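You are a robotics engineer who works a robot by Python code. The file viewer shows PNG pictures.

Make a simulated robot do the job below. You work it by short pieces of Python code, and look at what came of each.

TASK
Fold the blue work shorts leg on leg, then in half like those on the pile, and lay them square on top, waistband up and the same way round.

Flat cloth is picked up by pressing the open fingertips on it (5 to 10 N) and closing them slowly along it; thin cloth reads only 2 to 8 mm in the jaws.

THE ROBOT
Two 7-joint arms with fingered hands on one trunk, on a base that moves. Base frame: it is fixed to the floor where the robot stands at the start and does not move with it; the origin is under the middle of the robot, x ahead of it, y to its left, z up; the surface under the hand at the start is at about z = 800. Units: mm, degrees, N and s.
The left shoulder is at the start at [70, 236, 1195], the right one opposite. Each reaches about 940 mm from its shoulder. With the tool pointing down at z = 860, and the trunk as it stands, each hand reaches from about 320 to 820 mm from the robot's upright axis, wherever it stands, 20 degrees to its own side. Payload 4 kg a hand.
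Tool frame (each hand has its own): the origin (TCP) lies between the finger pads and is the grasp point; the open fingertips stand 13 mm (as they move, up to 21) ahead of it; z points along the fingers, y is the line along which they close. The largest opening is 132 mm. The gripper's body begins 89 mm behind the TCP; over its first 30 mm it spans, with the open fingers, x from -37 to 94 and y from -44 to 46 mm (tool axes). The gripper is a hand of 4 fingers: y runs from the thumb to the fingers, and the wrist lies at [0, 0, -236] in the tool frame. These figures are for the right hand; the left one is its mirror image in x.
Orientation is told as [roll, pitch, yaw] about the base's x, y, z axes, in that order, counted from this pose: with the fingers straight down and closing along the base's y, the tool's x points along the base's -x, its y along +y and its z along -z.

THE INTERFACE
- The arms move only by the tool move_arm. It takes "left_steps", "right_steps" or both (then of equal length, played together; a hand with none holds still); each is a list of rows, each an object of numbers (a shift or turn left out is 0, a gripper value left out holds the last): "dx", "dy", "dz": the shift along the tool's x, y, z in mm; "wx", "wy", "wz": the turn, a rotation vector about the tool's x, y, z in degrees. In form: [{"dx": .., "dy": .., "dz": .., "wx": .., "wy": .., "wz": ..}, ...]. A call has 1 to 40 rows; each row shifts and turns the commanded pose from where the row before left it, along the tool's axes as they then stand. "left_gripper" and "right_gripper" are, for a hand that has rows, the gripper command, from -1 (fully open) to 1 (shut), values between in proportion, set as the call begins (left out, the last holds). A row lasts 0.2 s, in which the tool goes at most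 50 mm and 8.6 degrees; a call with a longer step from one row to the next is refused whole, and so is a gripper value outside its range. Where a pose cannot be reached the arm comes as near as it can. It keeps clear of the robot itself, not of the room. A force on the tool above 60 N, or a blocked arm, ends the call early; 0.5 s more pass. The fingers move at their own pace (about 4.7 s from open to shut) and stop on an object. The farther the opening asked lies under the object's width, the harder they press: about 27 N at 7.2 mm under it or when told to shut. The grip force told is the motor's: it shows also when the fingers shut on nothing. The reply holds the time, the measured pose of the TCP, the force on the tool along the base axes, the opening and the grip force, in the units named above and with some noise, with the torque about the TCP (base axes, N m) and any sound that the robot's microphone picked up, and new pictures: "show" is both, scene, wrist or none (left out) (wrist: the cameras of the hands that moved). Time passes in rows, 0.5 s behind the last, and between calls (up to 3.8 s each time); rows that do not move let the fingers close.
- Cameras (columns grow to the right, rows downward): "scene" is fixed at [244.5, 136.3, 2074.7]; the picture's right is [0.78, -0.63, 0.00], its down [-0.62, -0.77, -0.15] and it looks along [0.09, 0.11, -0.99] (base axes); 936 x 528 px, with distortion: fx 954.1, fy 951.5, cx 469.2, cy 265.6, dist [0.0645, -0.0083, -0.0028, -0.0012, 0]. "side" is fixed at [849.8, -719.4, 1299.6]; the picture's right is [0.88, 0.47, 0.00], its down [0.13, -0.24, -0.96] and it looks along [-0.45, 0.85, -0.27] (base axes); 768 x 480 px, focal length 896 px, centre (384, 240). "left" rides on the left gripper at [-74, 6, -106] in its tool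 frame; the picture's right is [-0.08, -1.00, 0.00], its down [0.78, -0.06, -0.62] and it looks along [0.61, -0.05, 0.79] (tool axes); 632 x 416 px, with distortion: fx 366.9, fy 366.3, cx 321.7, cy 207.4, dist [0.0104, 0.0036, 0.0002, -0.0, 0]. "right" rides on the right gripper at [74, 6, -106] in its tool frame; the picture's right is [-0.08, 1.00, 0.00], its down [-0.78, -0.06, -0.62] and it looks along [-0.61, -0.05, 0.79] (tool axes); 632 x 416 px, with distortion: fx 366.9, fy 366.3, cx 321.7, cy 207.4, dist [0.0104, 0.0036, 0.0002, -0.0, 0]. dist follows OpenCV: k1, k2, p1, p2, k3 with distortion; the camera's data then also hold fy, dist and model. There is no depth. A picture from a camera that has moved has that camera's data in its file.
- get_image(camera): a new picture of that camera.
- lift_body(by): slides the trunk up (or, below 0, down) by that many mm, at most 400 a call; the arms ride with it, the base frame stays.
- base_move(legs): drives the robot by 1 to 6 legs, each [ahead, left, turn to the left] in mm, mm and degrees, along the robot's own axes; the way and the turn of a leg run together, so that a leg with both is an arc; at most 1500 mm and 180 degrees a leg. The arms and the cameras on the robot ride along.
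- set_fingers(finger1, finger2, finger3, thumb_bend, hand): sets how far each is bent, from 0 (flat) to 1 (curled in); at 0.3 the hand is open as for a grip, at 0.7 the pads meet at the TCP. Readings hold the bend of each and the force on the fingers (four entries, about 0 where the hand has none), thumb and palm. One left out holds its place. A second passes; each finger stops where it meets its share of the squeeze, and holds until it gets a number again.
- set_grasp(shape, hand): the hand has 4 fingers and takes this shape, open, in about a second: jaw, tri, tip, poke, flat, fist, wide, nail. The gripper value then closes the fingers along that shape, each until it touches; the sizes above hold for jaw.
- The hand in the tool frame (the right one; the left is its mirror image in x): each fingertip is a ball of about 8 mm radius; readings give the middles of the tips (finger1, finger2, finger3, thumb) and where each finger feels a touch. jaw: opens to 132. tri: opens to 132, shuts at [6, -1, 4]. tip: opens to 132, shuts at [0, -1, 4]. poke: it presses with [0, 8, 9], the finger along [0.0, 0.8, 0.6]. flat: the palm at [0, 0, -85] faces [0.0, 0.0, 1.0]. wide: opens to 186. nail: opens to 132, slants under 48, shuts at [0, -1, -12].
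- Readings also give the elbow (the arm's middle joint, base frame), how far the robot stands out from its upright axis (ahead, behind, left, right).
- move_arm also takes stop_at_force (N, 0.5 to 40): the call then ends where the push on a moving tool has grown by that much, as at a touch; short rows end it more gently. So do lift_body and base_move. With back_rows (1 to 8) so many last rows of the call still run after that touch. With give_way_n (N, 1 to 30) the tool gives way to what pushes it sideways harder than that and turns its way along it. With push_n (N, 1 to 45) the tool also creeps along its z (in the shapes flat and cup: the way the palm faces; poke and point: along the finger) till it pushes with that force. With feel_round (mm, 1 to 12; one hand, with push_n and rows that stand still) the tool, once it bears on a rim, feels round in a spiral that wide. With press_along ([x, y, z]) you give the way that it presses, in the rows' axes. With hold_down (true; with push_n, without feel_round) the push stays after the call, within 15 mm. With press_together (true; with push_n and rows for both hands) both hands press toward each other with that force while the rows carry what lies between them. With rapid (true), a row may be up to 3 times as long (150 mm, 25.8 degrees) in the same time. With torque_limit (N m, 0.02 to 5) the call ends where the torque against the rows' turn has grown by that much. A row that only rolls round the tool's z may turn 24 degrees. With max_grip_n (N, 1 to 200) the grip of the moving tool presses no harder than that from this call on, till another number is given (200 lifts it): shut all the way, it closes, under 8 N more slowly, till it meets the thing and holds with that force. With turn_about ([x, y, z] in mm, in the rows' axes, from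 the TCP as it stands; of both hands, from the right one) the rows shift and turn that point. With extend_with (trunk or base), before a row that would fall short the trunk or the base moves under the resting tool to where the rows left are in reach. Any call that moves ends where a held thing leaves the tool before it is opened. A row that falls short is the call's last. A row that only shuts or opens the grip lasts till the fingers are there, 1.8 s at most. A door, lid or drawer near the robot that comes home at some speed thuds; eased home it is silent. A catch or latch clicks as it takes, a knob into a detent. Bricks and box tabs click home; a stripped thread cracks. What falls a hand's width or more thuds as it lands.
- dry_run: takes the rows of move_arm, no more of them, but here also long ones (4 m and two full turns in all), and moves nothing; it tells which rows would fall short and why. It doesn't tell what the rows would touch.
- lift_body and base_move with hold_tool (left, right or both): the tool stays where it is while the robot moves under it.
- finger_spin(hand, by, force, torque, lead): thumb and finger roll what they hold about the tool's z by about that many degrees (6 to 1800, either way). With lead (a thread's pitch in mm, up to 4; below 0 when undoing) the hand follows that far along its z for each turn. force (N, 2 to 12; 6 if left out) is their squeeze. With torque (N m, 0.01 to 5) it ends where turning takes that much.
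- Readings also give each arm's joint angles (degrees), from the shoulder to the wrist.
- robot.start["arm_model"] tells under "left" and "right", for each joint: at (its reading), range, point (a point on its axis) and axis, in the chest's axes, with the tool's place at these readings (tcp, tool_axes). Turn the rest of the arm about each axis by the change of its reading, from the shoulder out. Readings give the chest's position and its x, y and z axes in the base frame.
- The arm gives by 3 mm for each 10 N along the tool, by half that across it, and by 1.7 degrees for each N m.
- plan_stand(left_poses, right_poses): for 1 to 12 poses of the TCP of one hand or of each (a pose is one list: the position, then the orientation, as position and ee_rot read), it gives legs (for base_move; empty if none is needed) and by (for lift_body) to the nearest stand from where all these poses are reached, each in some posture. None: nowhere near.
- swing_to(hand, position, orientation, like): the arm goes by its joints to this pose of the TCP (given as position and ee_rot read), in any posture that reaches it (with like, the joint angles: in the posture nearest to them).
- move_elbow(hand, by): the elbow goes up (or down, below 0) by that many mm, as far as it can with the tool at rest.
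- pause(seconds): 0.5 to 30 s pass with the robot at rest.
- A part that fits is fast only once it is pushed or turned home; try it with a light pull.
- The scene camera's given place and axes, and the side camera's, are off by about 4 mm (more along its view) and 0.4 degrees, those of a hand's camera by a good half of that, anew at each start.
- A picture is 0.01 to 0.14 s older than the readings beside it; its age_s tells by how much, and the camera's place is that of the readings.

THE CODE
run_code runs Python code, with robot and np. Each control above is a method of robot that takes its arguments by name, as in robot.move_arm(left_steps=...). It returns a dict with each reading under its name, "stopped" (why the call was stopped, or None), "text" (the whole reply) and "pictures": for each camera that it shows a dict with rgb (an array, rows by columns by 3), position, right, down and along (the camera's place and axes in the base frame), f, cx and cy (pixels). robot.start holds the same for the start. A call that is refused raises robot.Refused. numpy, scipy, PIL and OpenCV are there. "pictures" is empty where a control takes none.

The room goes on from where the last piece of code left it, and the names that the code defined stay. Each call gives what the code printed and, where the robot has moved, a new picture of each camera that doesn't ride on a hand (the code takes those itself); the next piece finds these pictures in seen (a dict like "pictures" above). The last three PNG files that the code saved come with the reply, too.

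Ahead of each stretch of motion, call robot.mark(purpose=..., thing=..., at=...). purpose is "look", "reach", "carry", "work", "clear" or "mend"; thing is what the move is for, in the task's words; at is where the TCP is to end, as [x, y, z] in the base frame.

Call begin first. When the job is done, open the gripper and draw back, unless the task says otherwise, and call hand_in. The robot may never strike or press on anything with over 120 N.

Request:
begin()

```text
The code runs in /workdir/runs/start0.
time_s: 0.0
left_position: [315.5, 461.2, 1119.5]
left_ee_rot: [-0.2, 0.3, 0.4]
left_contact_force: [0.0, 0.0, 0.0]
left_wrist_torque: [0.0, 0.0, 0.0]
left_gripper_width: 131.8
left_grip_force: 0.0
left_shape: jaw
left_bend: [0.3, 0.3, 0.3, 0.3]
left_finger forces: [0.0, 0.1, 0.0, 0.0, 0.0, 0.1]
left_fingertips: [[-23.2, 73.3, 5.1], [0.1, 74.2, 4.7], [22.9, 74.6, 4.7], [-0.4, -76.6, 4.2]]
left_joint angles: [19.6, 138.8, -9.0, 124.5, -72.9, 45.9, -150.7]
left_elbow: [12.0, 468.0, 1447.9]
right_position: [557.0, 18.0, 1086.9]
right_ee_rot: [-0.4, 0.4, 0.0]
right_contact_force: [0.0, 0.0, 0.0]
right_wrist_torque: [0.0, 0.0, 0.0]
right_gripper_width: 131.8
right_grip_force: 0.1
right_shape: jaw
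right_bend: [0.3, 0.3, 0.3, 0.3]
right_finger forces: [0.0, 0.0, 0.0, 0.1, 0.0, 0.0]
right_fingertips: [[23.2, 73.9, 5.4], [-0.8, 74.0, 5.0], [-23.3, 74.1, 5.1], [-0.1, -75.1, 3.8]]
right_joint angles: [132.0, -2.4, -121.1, 74.8, -71.2, 49.0, 73.4]
right_elbow: [337.9, -194.0, 1414.0]
trunk travel left (down, up): [-674.0, 266.0]
robot x, y, heading: [0.9, -1.5, -0.1]
stands out: [610.0, 290.0, 550.0, 300.0]
chest position: [3.1, 2.3, 1194.4]
chest axes: [[1.0, 0.0, -0.0026], [0.0, 1.0, -0.0018], [0.0026, 0.0018, 1.0]]
at 0 s; pictures: scene, side
```

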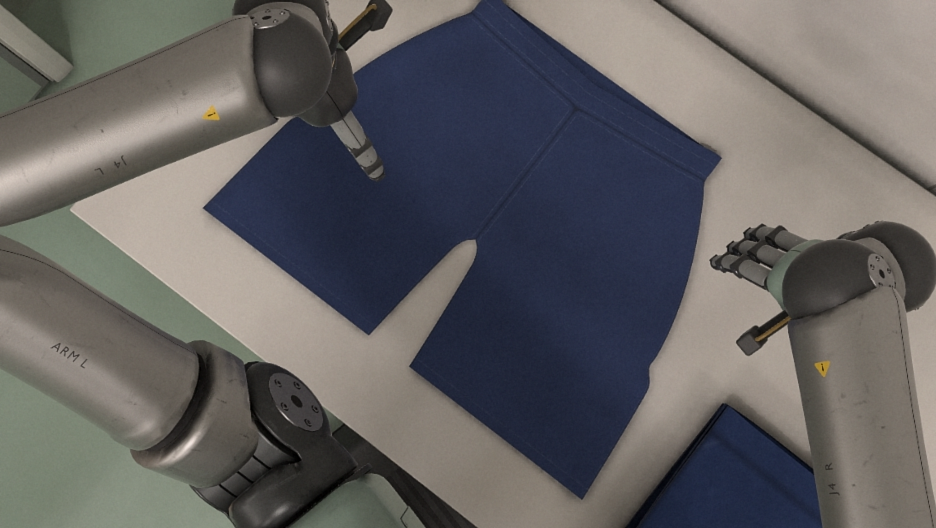

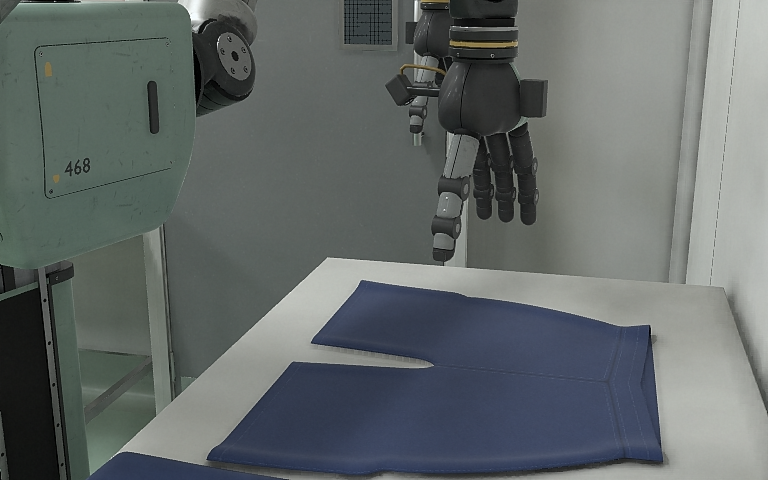

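```python
import numpy as np, cv2
from PIL import Image
print(robot.start.keys())
P={}
for c in ['scene','side','left','right']:
    r=robot.get_image(camera=c)
    p=r['pictures'][c]; P[c]=p
    print(c,{k:v for k,v in p.items() if k!='rgb'})
    Image.fromarray(p['rgb']).save(f'/workdir/runs/start0/p0_{c}.png')
for c in ['left','right']:
    Image.fromarray(P[c]['rgb']).resize((1264,832),Image.LANCZOS).save(f'v_{c}.png')
print(robot.start['arm_model'])
```

```text
dict_keys(['stopped', 'text', 'time_s', 'left_position', 'left_ee_rot', 'left_contact_force', 'left_wrist_torque', 'left_gripper_width', 'left_grip_force', 'left_shape', 'left_bend', 'left_finger forces', 'left_fingertips', 'left_joint angles', 'left_elbow', 'right_position', 'right_ee_rot', 'right_contact_force', 'right_wrist_torque', 'right_gripper_width', 'right_grip_force', 'right_shape', 'right_bend', 'right_finger forces', 'right_fingertips', 'right_joint angles', 'right_elbow', 'trunk travel left (down, up)', 'robot x, y, heading', 'stands out', 'chest position', 'chest axes', 'pictures', 'arm_model'])
scene {'position': array([ 244.5,  136.3, 2074.7]), 'right': array([ 0.7781, -0.6282,  0.    ]), 'down': array([-0.6214, -0.7696, -0.147 ]), 'along': array([ 0.0923,  0.1144, -0.9891]), 'f': 954.1, 'cx': 469.2, 'cy': 265.6, 'fy': 951.5, 'dist': array([ 0.0645, -0.0083, -0.0028, -0.0012,  0.    ]), 'model': 'radial', 'age_s': 0.061}
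side {'position': array([ 849.8, -719.4, 1299.6]), 'right': array([0.8817, 0.4718, 0.    ]), 'down': array([ 0.1282, -0.2397, -0.9623]), 'along': array([-0.454 ,  0.8485, -0.2718]), 'f': 895.7, 'cx': 384.0, 'cy': 240.0, 'age_s': 0.078}
left {'position': array([ 389.9,  467.1, 1224.6]), 'right': array([ 0.0846, -0.9964,  0.003 ]), 'down': array([-0.7814, -0.0645,  0.6206]), 'along': array([-0.6182, -0.0549, -0.7842]), 'f': 366.9, 'cx': 321.7, 'cy': 207.4, 'fy': 366.3, 'dist': array([ 0.0104,  0.0036,  0.0002, -0.    ,  0.    ]), 'model': 'radial', 'age_s': 0.021}
right {'position': array([ 484.3,   24.2, 1193.6]), 'right': array([ 0.0779,  0.9969, -0.0076]), 'down': array([ 0.7888, -0.0569,  0.612 ]), 'along': array([ 0.6097, -0.0536, -0.7909]), 'f': 366.9, 'cx': 321.7, 'cy': 207.4, 'fy': 366.3, 'dist': array([ 0.0104,  0.0036,  0.0002, -0.    ,  0.    ]), 'model': 'radial', 'age_s': 0.021}
{'left': {'at': [19.64, 138.76, -8.98, 124.46, -72.87, 45.93, -150.69], 'range': [[-66.0, 170.0], [-23.0, 147.0], [-147.0, 147.0], [2.0, 144.0], [-84.0, 84.0], [-115.0, 115.0], [-172.0, 172.0]], 'point': [[66.9, 160.1, 0.7], [66.9, 233.4, 0.9], [40.4, 302.0, 74.7], [8.7, 465.6, 254.5], [282.4, 407.4, 219.6], [309.6, 456.8, 165.1], [309.6, 456.9, 110.1]], 'axis': [[0.0, -1.0, -0.0018], [0.9409, -0.0006, 0.3386], [0.2546, -0.658, -0.7087], [0.0736, 0.7439, -0.6642], [-0.3357, -0.6087, -0.7189], [-0.8757, 0.4828, 0.0001], [-0.0001, -0.0005, 1.0]], 'slides': [False, False, False, False, False, False, False], 'tcp': [309.6, 457.0, -71.3], 'tool_axes': [[-1.0, -0.0078, -0.0001], [-0.0078, 1.0, 0.0005], [0.0001, 0.0005, -1.0]]}, 'right': {'at': [132.04, -2.39, -121.13, 74.8, -71.18, 48.97, 73.36], 'range': [[-66.0, 170.0], [-23.0, 147.0], [-147.0, 147.0], [2.0, 144.0], [-84.0, 84.0], [-115.0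, 115.0], [-172.0, 172.0]], 'point': [[66.9, -164.4, 0.2], [66.9, -237.6, 0.0], [144.0, -233.4, 70.0], [334.1, -196.7, 220.4], [495.0, 31.9, 183.7], [551.6, 14.8, 132.2], [551.6, 14.6, 77.2]], 'axis': [[0.0, -1.0, -0.0018], [0.6716, 0.0013, -0.7409], [0.7403, 0.0406, 0.6711], [-0.5908, 0.5155, 0.6206], [0.6303, -0.1853, 0.7539], [0.2861, 0.9582, -0.0037], [-0.0016, -0.0033, -1.0]], 'slides': [False, False, False, False, False, False, False], 'tcp': [551.3, 14.0, -104.2], 'tool_axes': [[-1.0, -0.0003, 0.0016], [-0.0003, 1.0, -0.0033], [-0.0016, -0.0033, -1.0]]}}
at 0 s; pictures: p0_right.png, v_left.png, v_right.png
```

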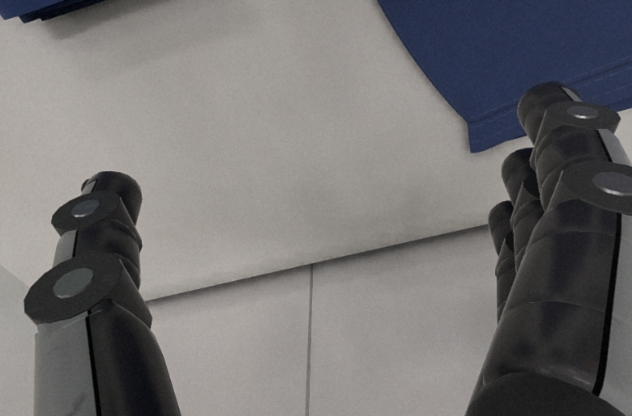

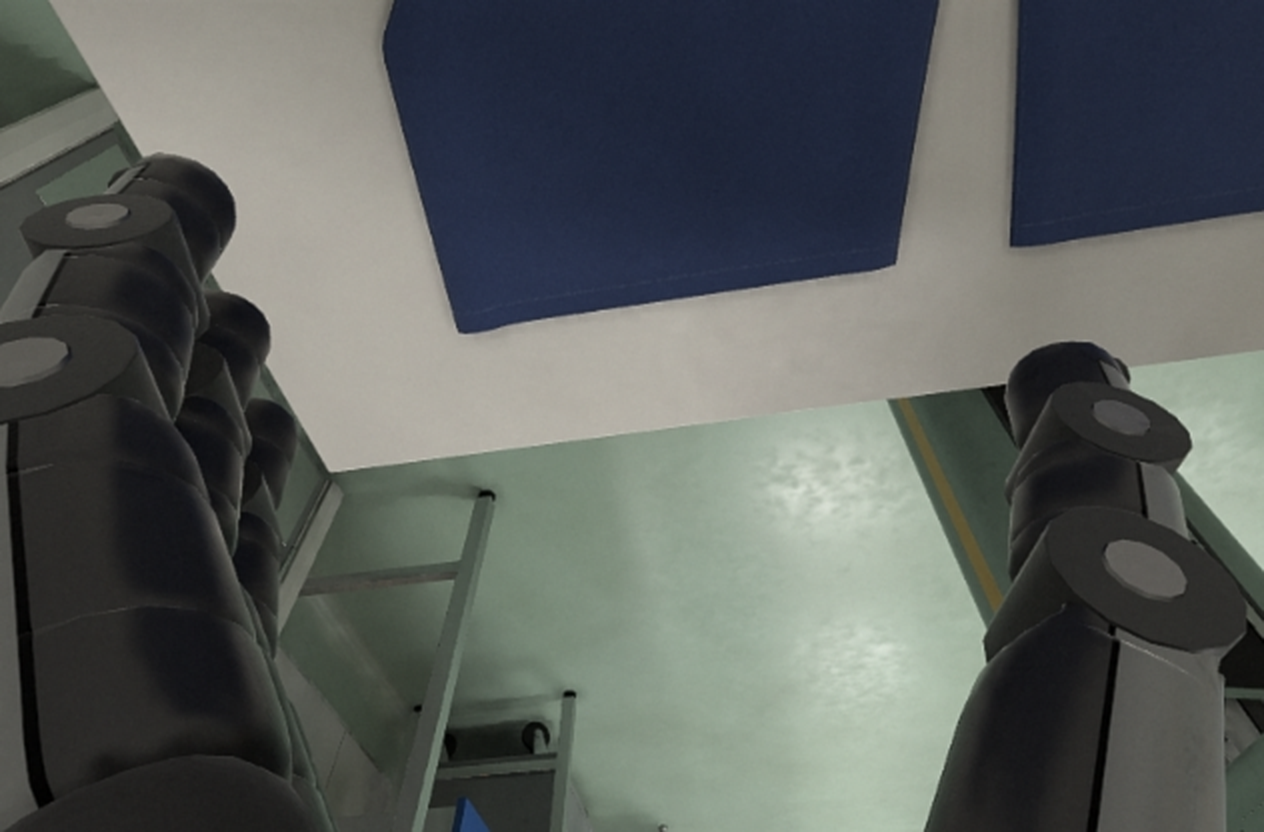

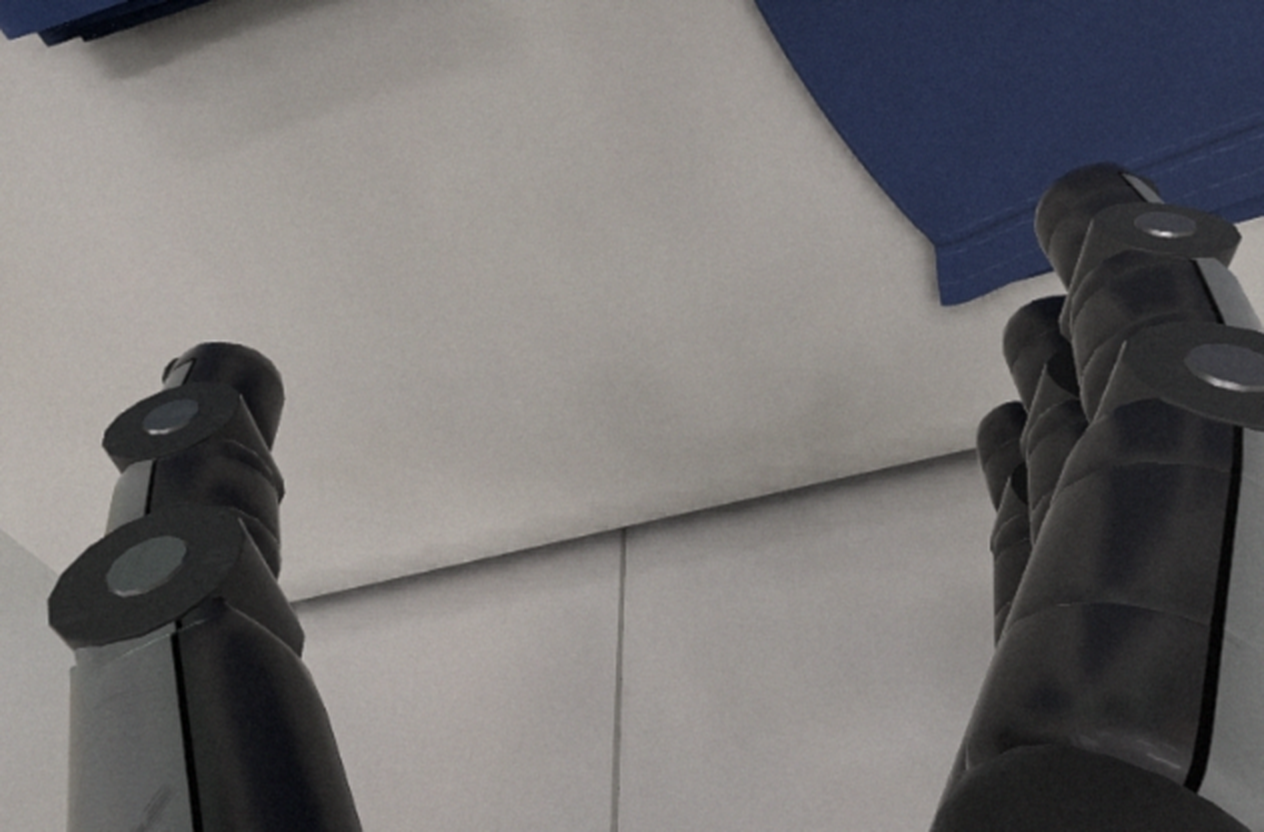

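```python
def K(p): return np.array([[p['f'],0,p['cx']],[0,p.get('fy',p['f']),p['cy']],[0,0,1.]])
def D(p): return np.array(p.get('dist',np.zeros(5)),float)
def Rc(p): return np.array([p['right'],p['down'],p['along']],float)
def ray(p,u,v):
    n=cv2.undistortPoints(np.array([[[u,v]]],float),K(p),D(p))[0,0]
    d=Rc(p).T@np.array([n[0],n[1],1.]); return d/np.linalg.norm(d)
def bp(p,u,v,z=800):
    d=ray(p,u,v); o=np.array(p['position'],float); return o+d*(z-o[2])/d[2]
def proj(p,X):
    X=np.atleast_2d(np.array(X,float)); c=(X-p['position'])@Rc(p).T
    x=c[:,0]/c[:,2]; y=c[:,1]/c[:,2]; k1,k2,p1,p2,k3=D(p); r2=x*x+y*y
    rad=1+k1*r2+k2*r2*r2+k3*r2**3
    xd=x*rad+2*p1*x*y+p2*(r2+2*x*x); yd=y*rad+p1*(r2+2*y*y)+2*p2*x*y
    u=p['f']*xd+p['cx']; v=p.get('fy',p['f'])*yd+p['cy']
    bad=(c[:,2]<=1)|(r2>3)
    u[bad]=-1e4; v[bad]=-1e4
    return np.stack([u,v],1)
def tri(obs):
    A=np.zeros((3,3)); b=np.zeros(3)
    for p,u,v in obs:
        d=ray(p,u,v); M=np.eye(3)-np.outer(d,d); A+=M; b+=M@p['position']
    X=np.linalg.solve(A,b)
    return X,[np.linalg.norm(np.cross(X-p['position'],ray(p,u,v))) for p,u,v in obs]
def ortho(p,z=800,xr=(100,1000),yr=(-500,800),s=1.0,gam=0.7,grid=True):
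    xs=np.arange(xr[1],xr[0],-1/s); ys=np.arange(yr[1],yr[0],-1/s)
    Y,X=np.meshgrid(ys,xs)
    uv=proj(p,np.stack([X.ravel(),Y.ravel(),np.full(X.size,z)],1)).astype(np.float32)
    im=cv2.remap(p['rgb'],uv[:,0].reshape(X.shape),uv[:,1].reshape(X.shape),cv2.INTER_CUBIC)
    im=(255*(im/255.)**gam).astype(np.uint8).copy()
    if grid:
        for x in range(int(np.ceil(xr[0]/100))*100,xr[1],100):
            r=int(round((xr[1]-x)*s)); im[r:r+1,::4]=(255,255,0); cv2.putText(im,str(x),(2,r-2),0,0.45,(255,60,60),1)
        for y in range(int(np.ceil(yr[0]/100))*100,yr[1],100):
            c=int(round((yr[1]-y)*s)); im[::4,c:c+1]=(255,255,0); cv2.putText(im,str(y),(c+2,12),0,0.45,(255,60,60),1)
    return im
def save(im,n): Image.fromarray(im).save(n)
save(ortho(P['scene']),'o_scene.png')
save(ortho(P['side']),'o_side.png')
save(ortho(P['right']),'o_right.png')
S=P['scene'];Sd=P['side']
for n,a,b in [('hem L out',(204,208),(361,280)),('hem L in',(369,334),(311,342)),('crotch',(474,239),(434,365)),('hem R in',(410,367),(292,362)),('hem R out',(583,499),(207,459)),('waist R',(721,158),(663,462)),('table',(70,208),(327,257))]:
    print(n,tri([(S,*a),(Sd,*b)]),bp(S,*a))
```

```text
hem L out (array([128.14692444, 561.63935899, 813.60861213]), [np.float64(7.839177708603566), np.float64(7.839177708603389)]) [133.52500959 570.65065105 800.        ]
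hem L in (array([196.6494263 , 291.25270881, 809.01375119]), [np.float64(5.8369703462034055), np.float64(5.836970346203249)]) [201.16186084 295.68271127 800.        ]
crotch (array([385.44807978, 304.13366262, 807.88037676]), [np.float64(5.813021296490967), np.float64(5.813021296490885)]) [391.48839251 308.09278664 800.        ]
hem R in (array([211.05391647, 222.4136769 , 807.33982628]), [np.float64(6.728416912179685), np.float64(6.728416912179725)]) [216.39568878 226.80852373 800.        ]
hem R out (array([281.4681475 , -49.40064185, 813.60671818]), [np.float64(4.351143692724595), np.float64(4.351143692724759)]) [285.29153256 -48.62941191 800.        ]
waist R (array([713.77210898, 180.64616799, 812.21344009]), [np.float64(6.310863713158384), np.float64(6.3108637131581595)]) [724.74801765 183.23466037 800.        ]
table (array([-11.00828869, 675.37297167, 804.5960029 ]), [np.float64(7.795299531470027), np.float64(7.795299531469732)]) [ -5.50684652 681.82671105 800.        ]
at 0 s; pictures: o_scene.png, o_side.png, o_right.png
```

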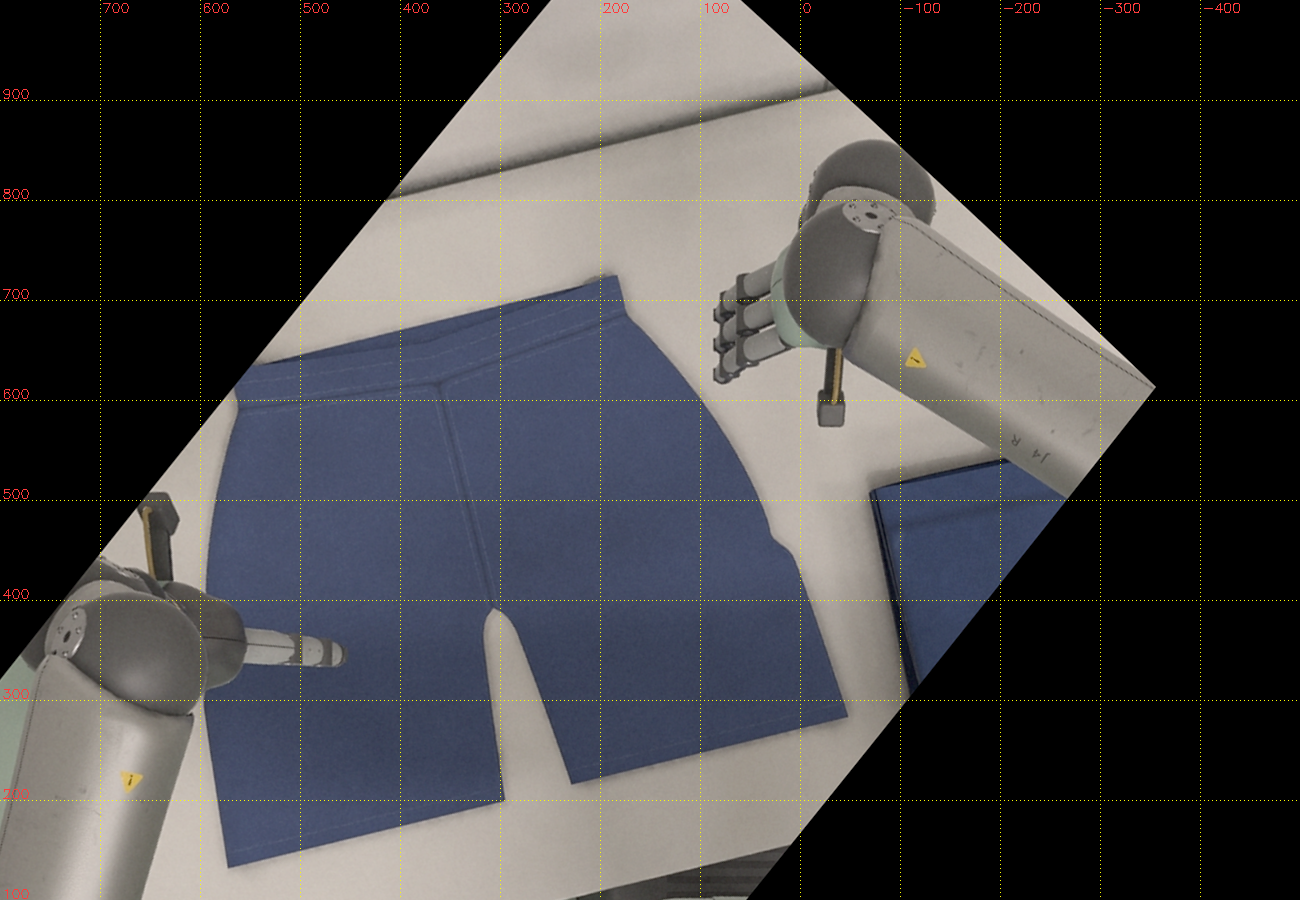

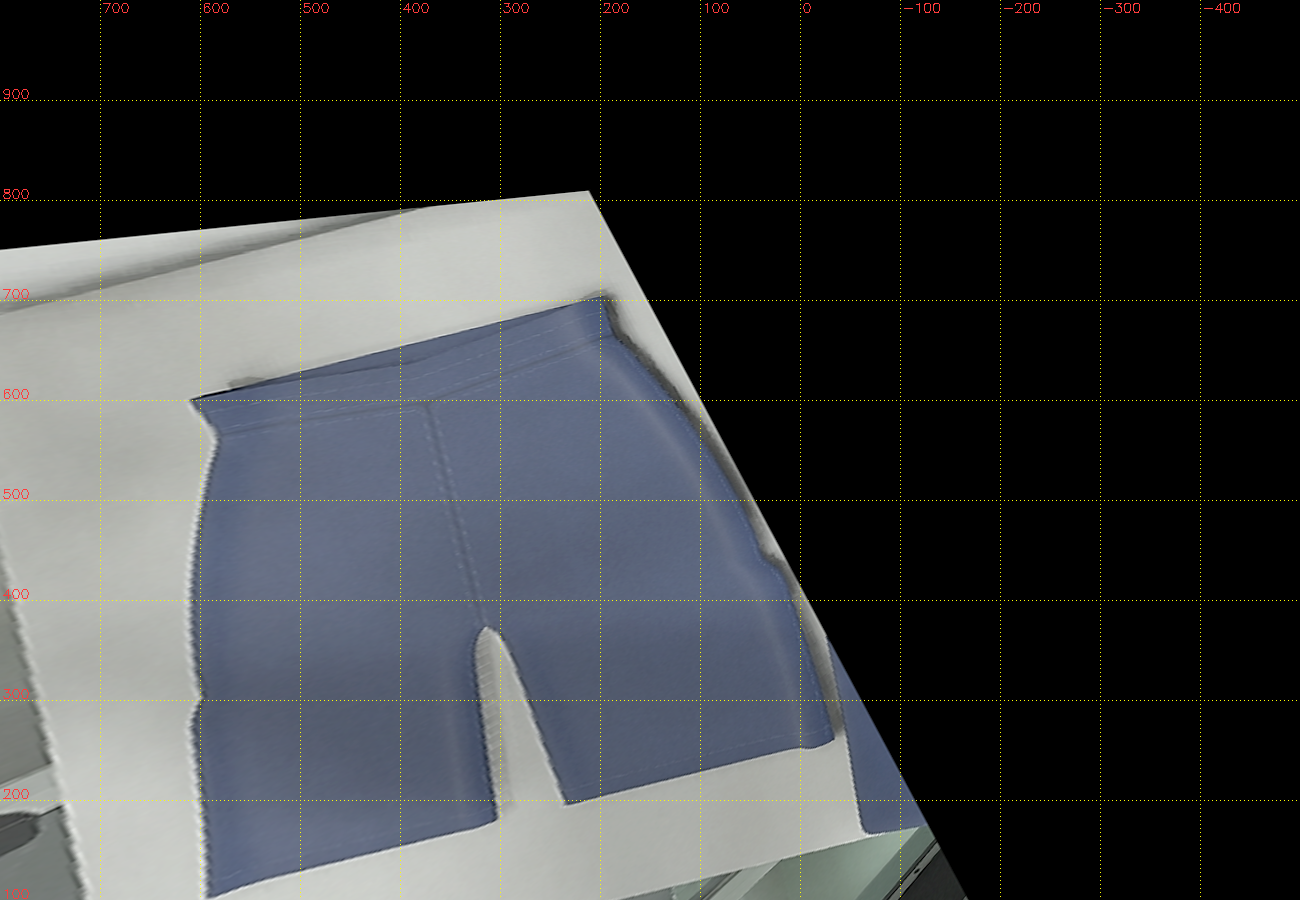

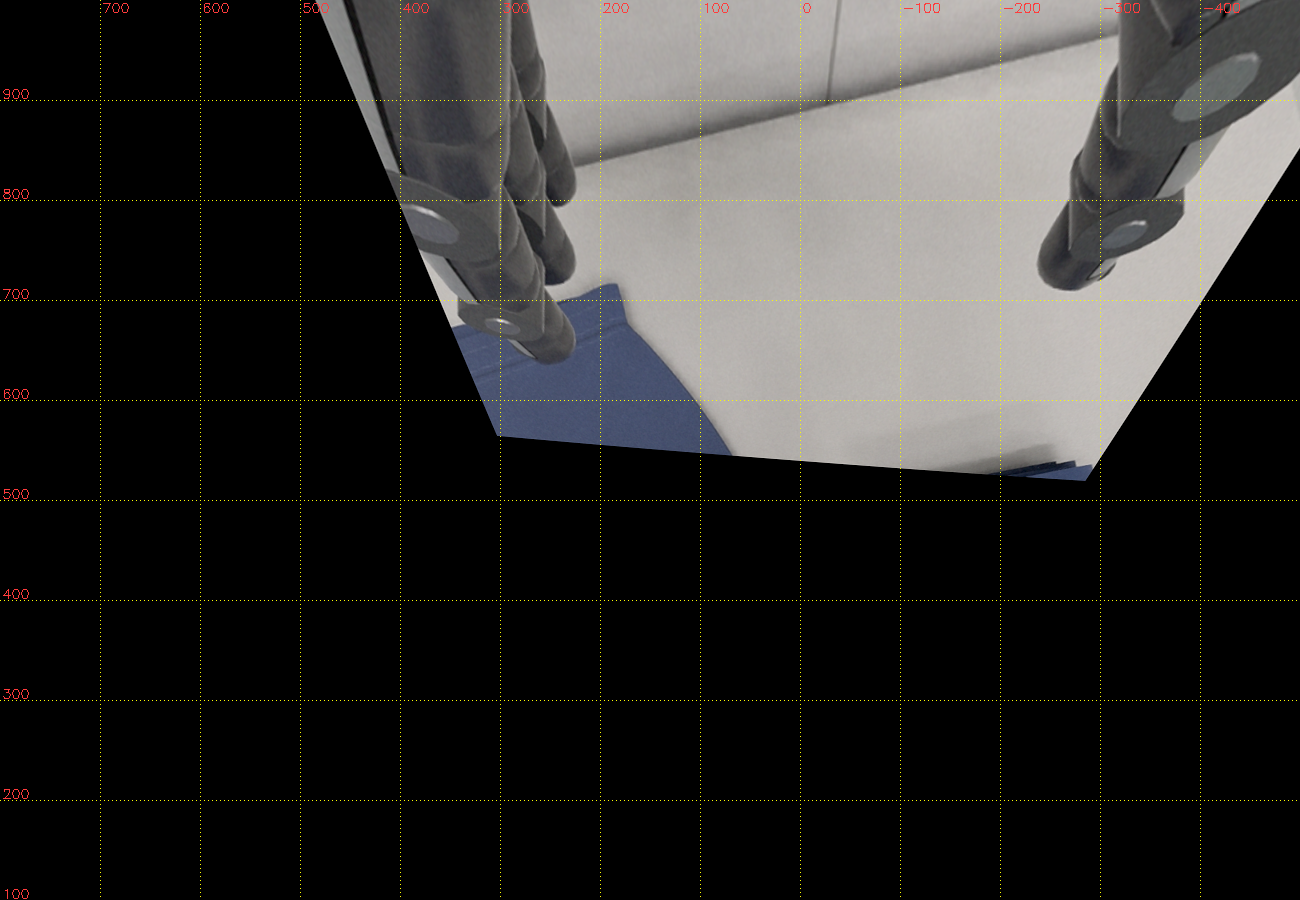

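```python
def crop(p,x0,y0,x1,y1,s=4,gam=0.55):
    im=p['rgb'][y0:y1,x0:x1] if isinstance(p,dict) else p[y0:y1,x0:x1]
    im=(255*(im/255.)**gam).astype(np.uint8)
    return cv2.resize(im,None,fx=s,fy=s,interpolation=cv2.INTER_CUBIC)
def avg(c,n=6):
    ps=[robot.get_image(camera=c)['pictures'][c] for i in range(n)]
    p=dict(ps[-1]); p['rgb']=np.mean([q['rgb'].astype(float) for q in ps],0).round().astype(np.uint8); return p
S=avg('scene',8); Sd=avg('side',8); Rt=avg('right',6); Lf=avg('left',6)
save(crop(S,600,380,850,528,5),'c1.png')
save(crop(Sd,60,250,700,480,2),'c2.png')
save(crop(Rt,0,0,160,60,8),'c3.png')
```

```text
at 0 s; pictures: c1.png, c2.png, c3.png
```

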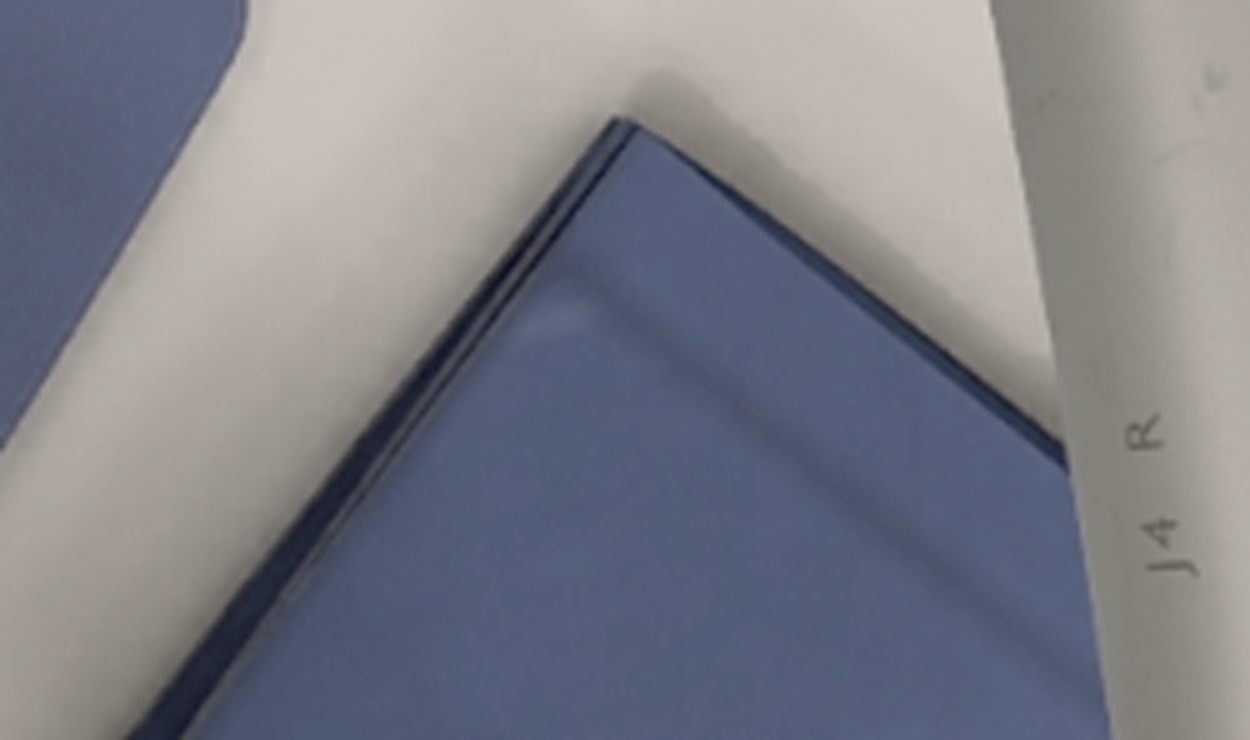

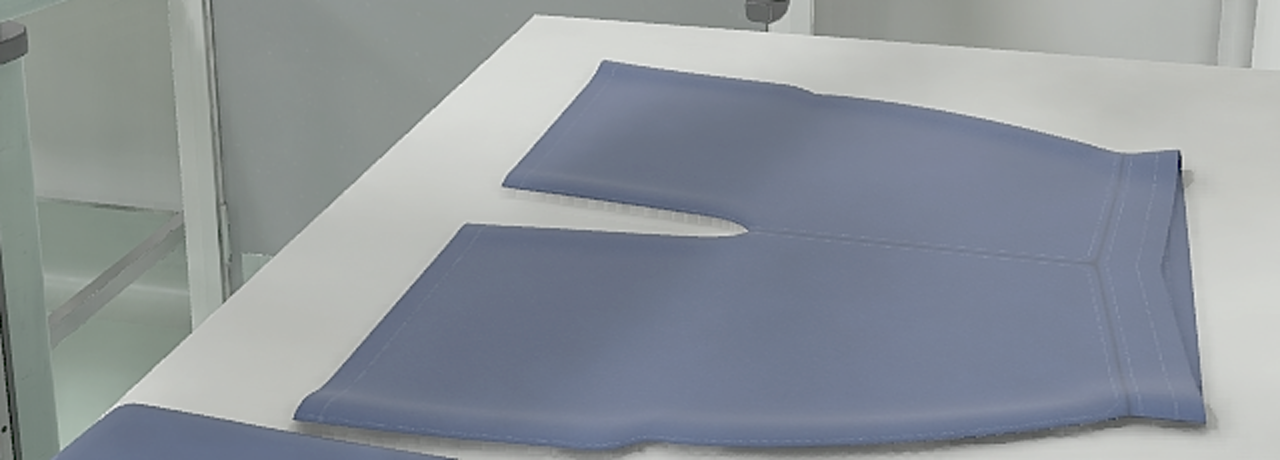

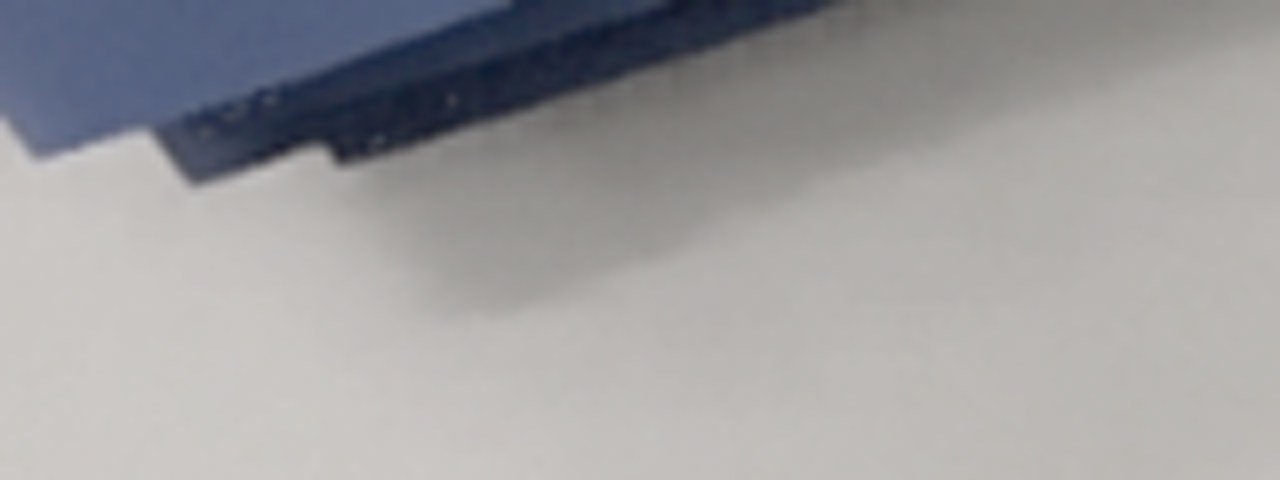

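```python
from scipy.spatial.transform import Rotation as Rot, Slerp
TH=np.radians(13.6); U=np.array([np.cos(TH),np.sin(TH),0]); V=np.array([-np.sin(TH),np.cos(TH),0]); Z=np.array([0,0,1.])
def W(u,v,z): return u*U+v*V+z*Z
def T(X): X=np.array(X,float); return np.array([X@U,X@V,X[2]])
def orthoT(p,z=808,ur=(100,900),vr=(-550,700),s=1.0,gam=0.6,grid=True,step=50):
    us=np.arange(ur[1],ur[0],-1/s); vs=np.arange(vr[1],vr[0],-1/s)
    Vv,Uu=np.meshgrid(vs,us)
    X=Uu.ravel()[:,None]*U+Vv.ravel()[:,None]*V+z*Z
    uv=proj(p,X).astype(np.float32)
    im=cv2.remap(p['rgb'],uv[:,0].reshape(Uu.shape),uv[:,1].reshape(Uu.shape),cv2.INTER_CUBIC)
    im=(255*(im/255.)**gam).astype(np.uint8).copy()
    if grid:
        for x in range(int(np.ceil(ur[0]/step))*step,ur[1],step):
            r=int(round((ur[1]-x)*s)); im[r:r+1,::5]=(255,255,0); cv2.putText(im,str(x),(2,r-2),0,0.4,(255,60,60),1)
        for y in range(int(np.ceil(vr[0]/step))*step,vr[1],step):
            c=int(round((vr[1]-y)*s)); im[::5,c:c+1]=(255,255,0); cv2.putText(im,str(y),(c+2,12),0,0.4,(255,60,60),1)
    return im
save(orthoT(S,808,vr=(-400,700),s=1.25),'o1.png')
save(orthoT(Lf,808,ur=(100,500),vr=(100,700),s=2),'o2.png')
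for n,a in [('hem L out',(204,208)),('hem L in',(369,334)),('hem R in',(410,367)),('hem R out',(583,499)),('crotch',(474,239)),('waistR',(721,158)),('seam top',(577,110))]:
    print(n,T(bp(S,*a,z=808)).round(1))
for n,a in [('hem L out',(229,166)),('hem L in',(447.5,132)),('hem R in',(505,123)),('notch',(192,22))]:
    print('left cam',n,T(bp(Lf,*a,z=808)).round(1))
print('right cam waist',T(bp(Rt,471,152.5,z=808)))
print('tri hemLout',tri([(S,204,208),(Lf,229,166)]),tri([(Sd,361,280),(Lf,229,166)]))
print('tri hemLin',tri([(S,369,334),(Lf,447.5,132)]),tri([(Sd,311,342),(Lf,447.5,132)]))
print('tri hemRin',tri([(S,410,367),(Lf,505,123)]),tri([(Sd,292,362),(Lf,505,123)]))
print('tri table corner',tri([(S,70,208),(Lf,166,236)]),tri([(Sd,327,257),(Lf,166,236)]))
print('tri waist',tri([(S,721,158),(Rt,471,152.5)]),tri([(Sd,663,462),(Rt,471,152.5)]))
```

```text
hem L out [264.  520.4 808. ]
hem L in [265.1 239.1 808. ]
hem R in [263.7 169.  808. ]
hem R out [ 265.9 -113.2  808. ]
crotch [451.8 206.6 808. ]
waistR [744.5   8.1 808. ]
seam top [680.6 203.8 808. ]
left cam hem L out [251.1 522.1 808. ]
left cam hem L in [257.1 238.3 808. ]
left cam hem R in [258.5 169.6 808. ]
left cam notch [424.4 506.1 808. ]
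right cam waist [734.72981086   8.31921631 808.        ]
tri hemLout (array([136.11708242, 560.61590634, 830.7367314 ]), [np.float64(0.4214563559465912), np.float64(0.4214563559467299)]) (array([119.14395759, 565.83433839, 808.79987644]), [np.float64(2.352857180218342), np.float64(2.3528571802184532)])
tri hemLin (array([200.09903059, 294.83446698, 817.59631121]), [np.float64(2.1299909030197957), np.float64(2.129990903019743)]) (array([191.60516267, 290.75226823, 806.83886666]), [np.float64(1.5902356512515865), np.float64(1.5902356512517102)])
tri hemRin (array([214.91168008, 227.04756784, 812.14703881]), [np.float64(2.066078291524385), np.float64(2.066078291524369)]) (array([206.53653199, 221.72879489, 804.37554817]), [np.float64(3.1534230711293283), np.float64(3.153423071129384)])
tri table corner (array([ -1.10200584, 668.44605701, 822.47276096]), [np.float64(3.469764632276353), np.float64(3.4697646322768763)]) (array([-19.32007429, 674.24008763, 802.85812839]), [np.float64(0.15844488858362632), np.float64(0.1584448885837466)])
tri waist (array([723.54412273, 185.05134771, 794.60301344]), [np.float64(3.4525941584686026), np.float64(3.4525941584686373)]) (array([709.13249262, 178.82386968, 810.93954415]), [np.float64(1.257383870633321), np.float64(1.2573838706334715)])
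at 0 s; pictures: o1.png, o2.png
```

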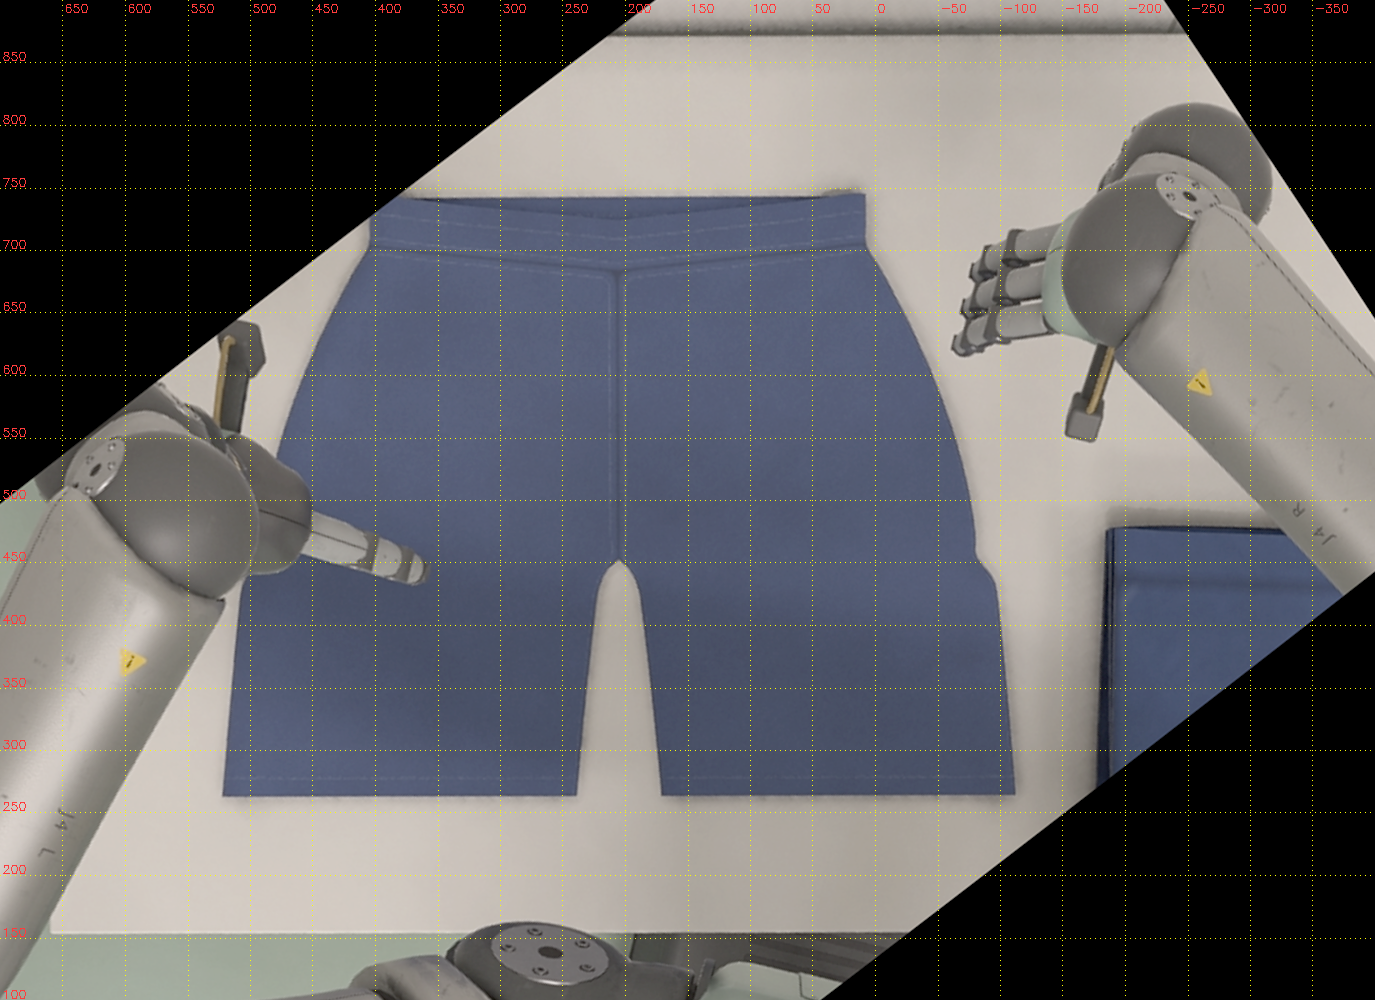

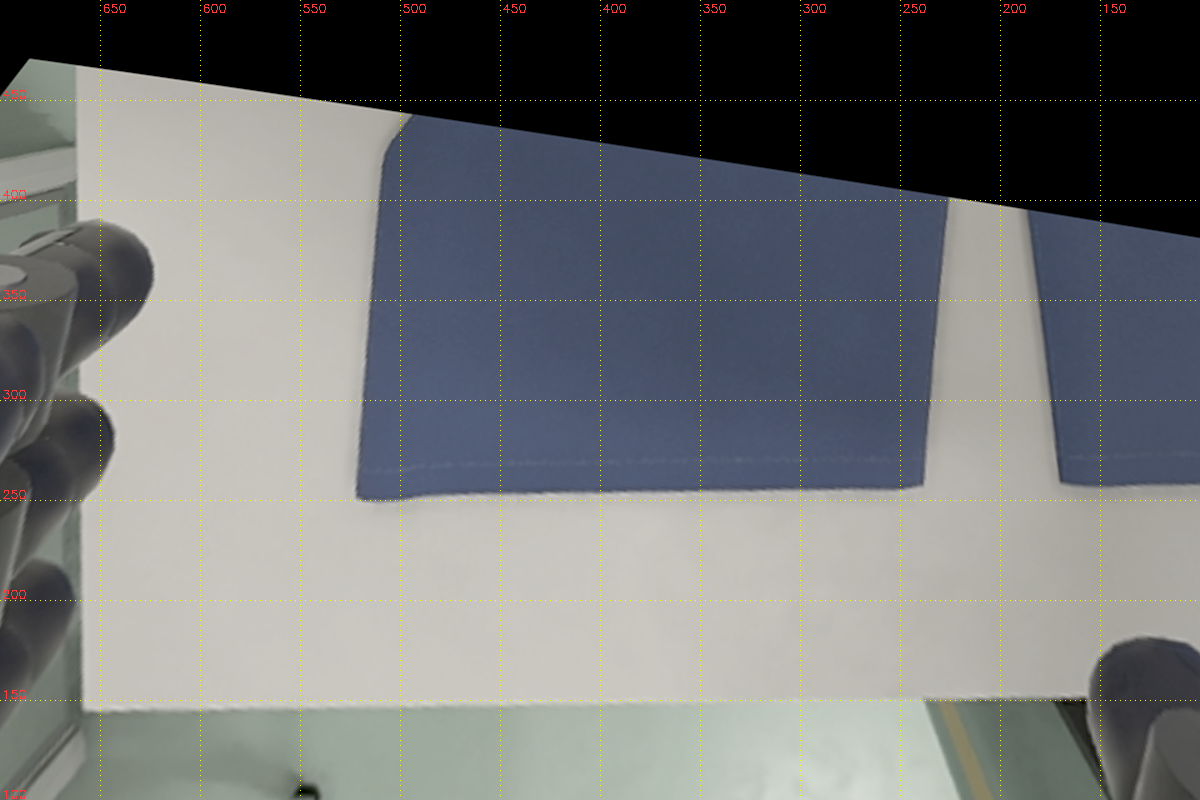

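```python
R0=np.diag([-1.,1,-1])
def Rrpy(rpy): return Rot.from_euler('xyz',rpy,degrees=True).as_matrix()@R0
def rpyR(R): return Rot.from_matrix(R@R0).as_euler('xyz',degrees=True)
def rv(a,deg): return Rot.from_rotvec(np.array(a,float)*np.radians(deg)).as_matrix()
def Rt_(yaw=0,tu=0,tv=0):
    # yaw in table frame, then tilt about table u axis (tu>0: wrist toward -v) and about v axis (tv>0: wrist toward +u)
    return rv(V,tv)@rv(U,tu)@rv(Z,13.6+yaw)@R0
def pose(st,h): return np.array(st[h+'_position'],float),Rrpy(st[h+'_ee_rot'])
def rows_from(p0,Ra,poses):
    rows=[];p=p0;R=Ra
    for q,Q in poses:
        d=R.T@(q-p); w=Rot.from_matrix(R.T@Q).as_rotvec(degrees=True)
        rows.append(dict(dx=float(d[0]),dy=float(d[1]),dz=float(d[2]),wx=float(w[0]),wy=float(w[1]),wz=float(w[2]))); p=q;R=Q
    return rows
AM=robot.start['arm_model']
def fk(h,q):
    m=AM[h]; Rm=np.eye(3); t=np.zeros(3); pts=[]; axs=[]
    for i in range(7):
        a=np.array(m['axis'][i]); a=a/np.linalg.norm(a); c=np.array(m['point'][i])
        pts.append(Rm@c+t); axs.append(Rm@a)
        Ri=rv(a,q[i]-m['at'][i]); t=Rm@(c-Ri@c)+t; Rm=Rm@Ri
    return Rm@np.array(m['tcp'])+t, Rm@np.array(m['tool_axes']).T, np.array(pts), np.array(axs)
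st=robot.start
for h in ['left','right']:
    p,R,pts,axs=fk(h,AM[h]['at']); print(h,p,rpyR(R)); print(np.linalg.norm(np.diff(pts,axis=0),axis=1).round(0))
def fold1(th,which,a=25):
    u,rad={'hem':(300,312-a),'waist':(700,198-a)}[which]
    t=np.radians(th); k=1-0.06*np.sin(2*t)**2-0.05*np.sin(t)
    return W(u,204+rad*k*np.cos(t),816+rad*k*np.sin(t)+12*th/180)
for lw,rw in [('hem','waist'),('waist','hem')]:
  for ly in [0,180]:
    for ry in [0,180]:
        L=[list(fold1(th,lw))+list(rpyR(Rt_(ly,25*th/180))) for th in [0,45,90,135,180]]
        Rr=[list(fold1(th,rw))+list(rpyR(Rt_(ry,25*th/180))) for th in [0,45,90,135,180]]
        r=robot.plan_stand(left_poses=[[float(x) for x in l] for l in L],right_poses=[[float(x) for x in l] for l in Rr])
        print(lw,ly,ry,r['text'] if r else None)
```

```text
left [309.6 457.  -71.3] [ 0.02862467 -0.00584112  0.44689653]
[ 73. 104. 245. 282.  78.  55.]
right [ 551.3   14.  -104.2] [-0.18906163  0.09170103  0.01703738]
[ 73. 104. 245. 282.  78.  55.]
hem 0 0 legs: None
by: None
hem 0 180 legs: None
by: None
hem 180 0 legs: None
by: None
hem 180 180 legs: None
by: None
waist 0 0 legs: None
by: None
waist 0 180 legs: None
by: None
waist 180 0 legs: None
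by: None
waist 180 180 legs: None
by: None
at 0 s; pictures: scene, side
```

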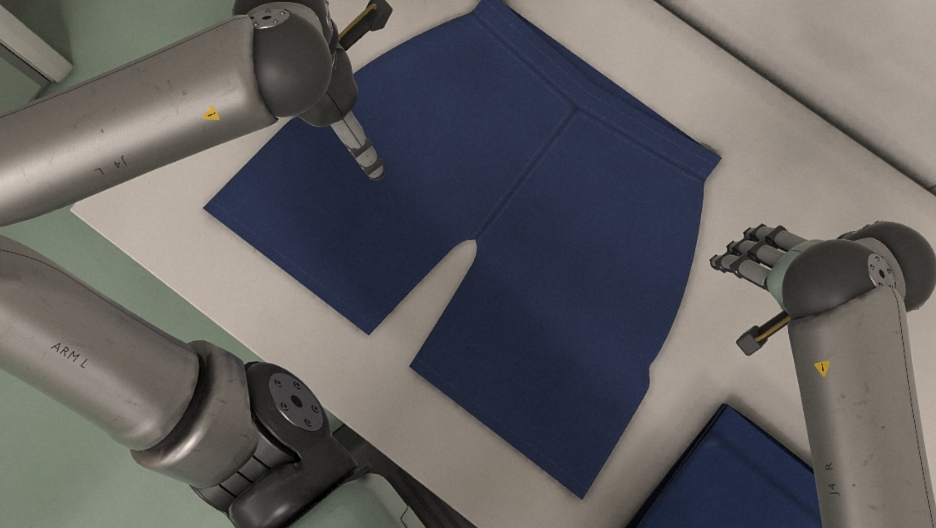

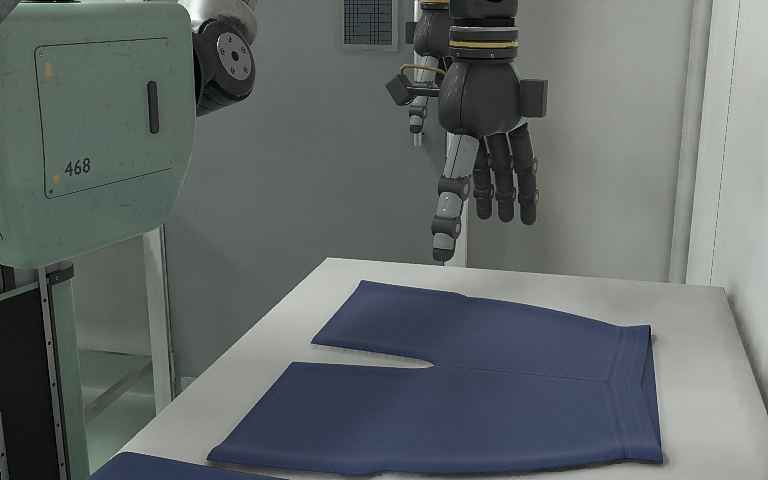

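```python
import time
from scipy.optimize import least_squares
def _rod(a,t):
    c,s=np.cos(t),np.sin(t); x,y,z=a; C=1-c
    return np.array([[c+x*x*C,x*y*C-z*s,x*z*C+y*s],[y*x*C+z*s,c+y*y*C,y*z*C-x*s],[z*x*C-y*s,z*y*C+x*s,c+z*z*C]])
MM={h:dict(a=[np.array(a)/np.linalg.norm(a) for a in AM[h]['axis']],c=[np.array(c) for c in AM[h]['point']],at=np.array(AM[h]['at']),rg=np.array(AM[h]['range']),tcp=np.array(AM[h]['tcp']),ta=np.array(AM[h]['tool_axes']).T) for h in AM}
def fk(h,q):
    m=MM[h]; Rm=np.eye(3); t=np.zeros(3); pts=np.zeros((7,3)); axs=np.zeros((7,3)); dq=np.radians(q-m['at'])
    for i in range(7):
        a=m['a'][i]; c=m['c'][i]; pts[i]=Rm@c+t; axs[i]=Rm@a
        Ri=_rod(a,dq[i]); t=Rm@(c-Ri@c)+t; Rm=Rm@Ri
    return Rm@m['tcp']+t, Rm@m['ta'], pts, axs
def logR(R):
    w=np.array([R[2,1]-R[1,2],R[0,2]-R[2,0],R[1,0]-R[0,1]])/2; s=np.linalg.norm(w); c=(np.trace(R)-1)/2
    return w*(np.arctan2(s,c)/s) if s>1e-9 else w
def ik(h,p,R,q0,it=40,mar=3):
    q=np.array(q0,float); rg=MM[h]['rg']; lo=rg[:,0]+mar; hi=rg[:,1]-mar; mid=rg.mean(1); half=(rg[:,1]-rg[:,0])/2
    for k in range(it):
        pp,RR,pts,axs=fk(h,q); e=np.r_[p-pp,200*logR(R@RR.T)]
        if np.linalg.norm(e)<0.3 and k>2: break
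        J=np.vstack([np.cross(axs,pp-pts).T,200*axs.T])
        x=(q-mid)/half; g=-x**7*0.1
        free=np.ones(7)
        for rep in range(3):
            Jf=J*free; Ji=Jf.T@np.linalg.inv(Jf@Jf.T+100*np.eye(6))
            d=Ji@e+((np.eye(7)-Ji@Jf)@(g*free))*(k<it-10)
            d=np.degrees(d); mx=np.abs(d).max()
            if mx>15: d*=15/mx
            bad=((q+d<lo)|(q+d>hi))&(free>0)&((q<=lo+1e-6)|(q>=hi-1e-6))
            if not bad.any(): break
            free[bad]=0
        q=np.clip(q+d,lo,hi)
    pp,RR,pts,axs=fk(h,q); e=np.r_[p-pp,200*logR(R@RR.T)]
    return q,np.linalg.norm(e),pts,pp
def to_chest(stand,p,R):
    su,sv,hd,lift=stand
    Rb=rv(Z,13.6+hd); o=W(su,sv,1194.4+lift)
    return Rb.T@(p-o),Rb.T@R
rng=np.random.default_rng(0)
def ik_any(h,p,R,n=6):
    best=None
    for i in range(n):
        q0=MM[h]['at'] if i==0 else rng.uniform(MM[h]['rg'][:,0],MM[h]['rg'][:,1])
        r=ik(h,p,R,q0)
        if best is None or r[1]<best[1]: best=r
        if r[1]<1: break
    return best
t0=time.time()
# reach map, right hand, tool down, chest axes
for dz in [-380,-100,-500]:
    print('TCP z rel chest',dz)
    for x in range(900,150,-100):
        print(x,' '.join('#' if ik_any('right',np.array([x,y,dz],float),R0,4)[1]<1 else '.' for y in range(500,-801,-100)))
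print(time.time()-t0)
```

```text
TCP z rel chest -380
900 . . . . . . . . . . . . . .
800 . . . . . . . . . . . . . .
700 . . . . . . # # # # . . . .
600 . . . . . # # # # # # # . .
500 . . . . # # # # # # # # # .
400 . . . . # # # # # # # # # #
300 . . . . # # # . . # # # # #
200 . . . . # # . . . . # # # #
TCP z rel chest -100
900 . . . . . . . . . . . . . .
800 . . . . . . . . . . . . . .
700 . . . . . . . . . . # . . .
600 . . . . . # # # # . # # . .
500 . . . . # # # # # . # # # .
400 . . . . # # # # # . # # # .
300 . . . # # # # . . # # . # .
200 . . . # # # . . . . # # # #
TCP z rel chest -500
900 . . . . . . . . . . . . . .
800 . . . . . . . . . . . . . .
700 . . . . . . . . # . . . . .
600 . . . . . # # # # # # # . .
500 . . . . # # # # # # # # # .
400 . . . . # # # # # # # # # #
300 . . . . # # # # # # # # # #
200 . . . . # # # # # # # # # #
6.101207971572876
at 0 s; pictures: none, as the robot has not moved
```

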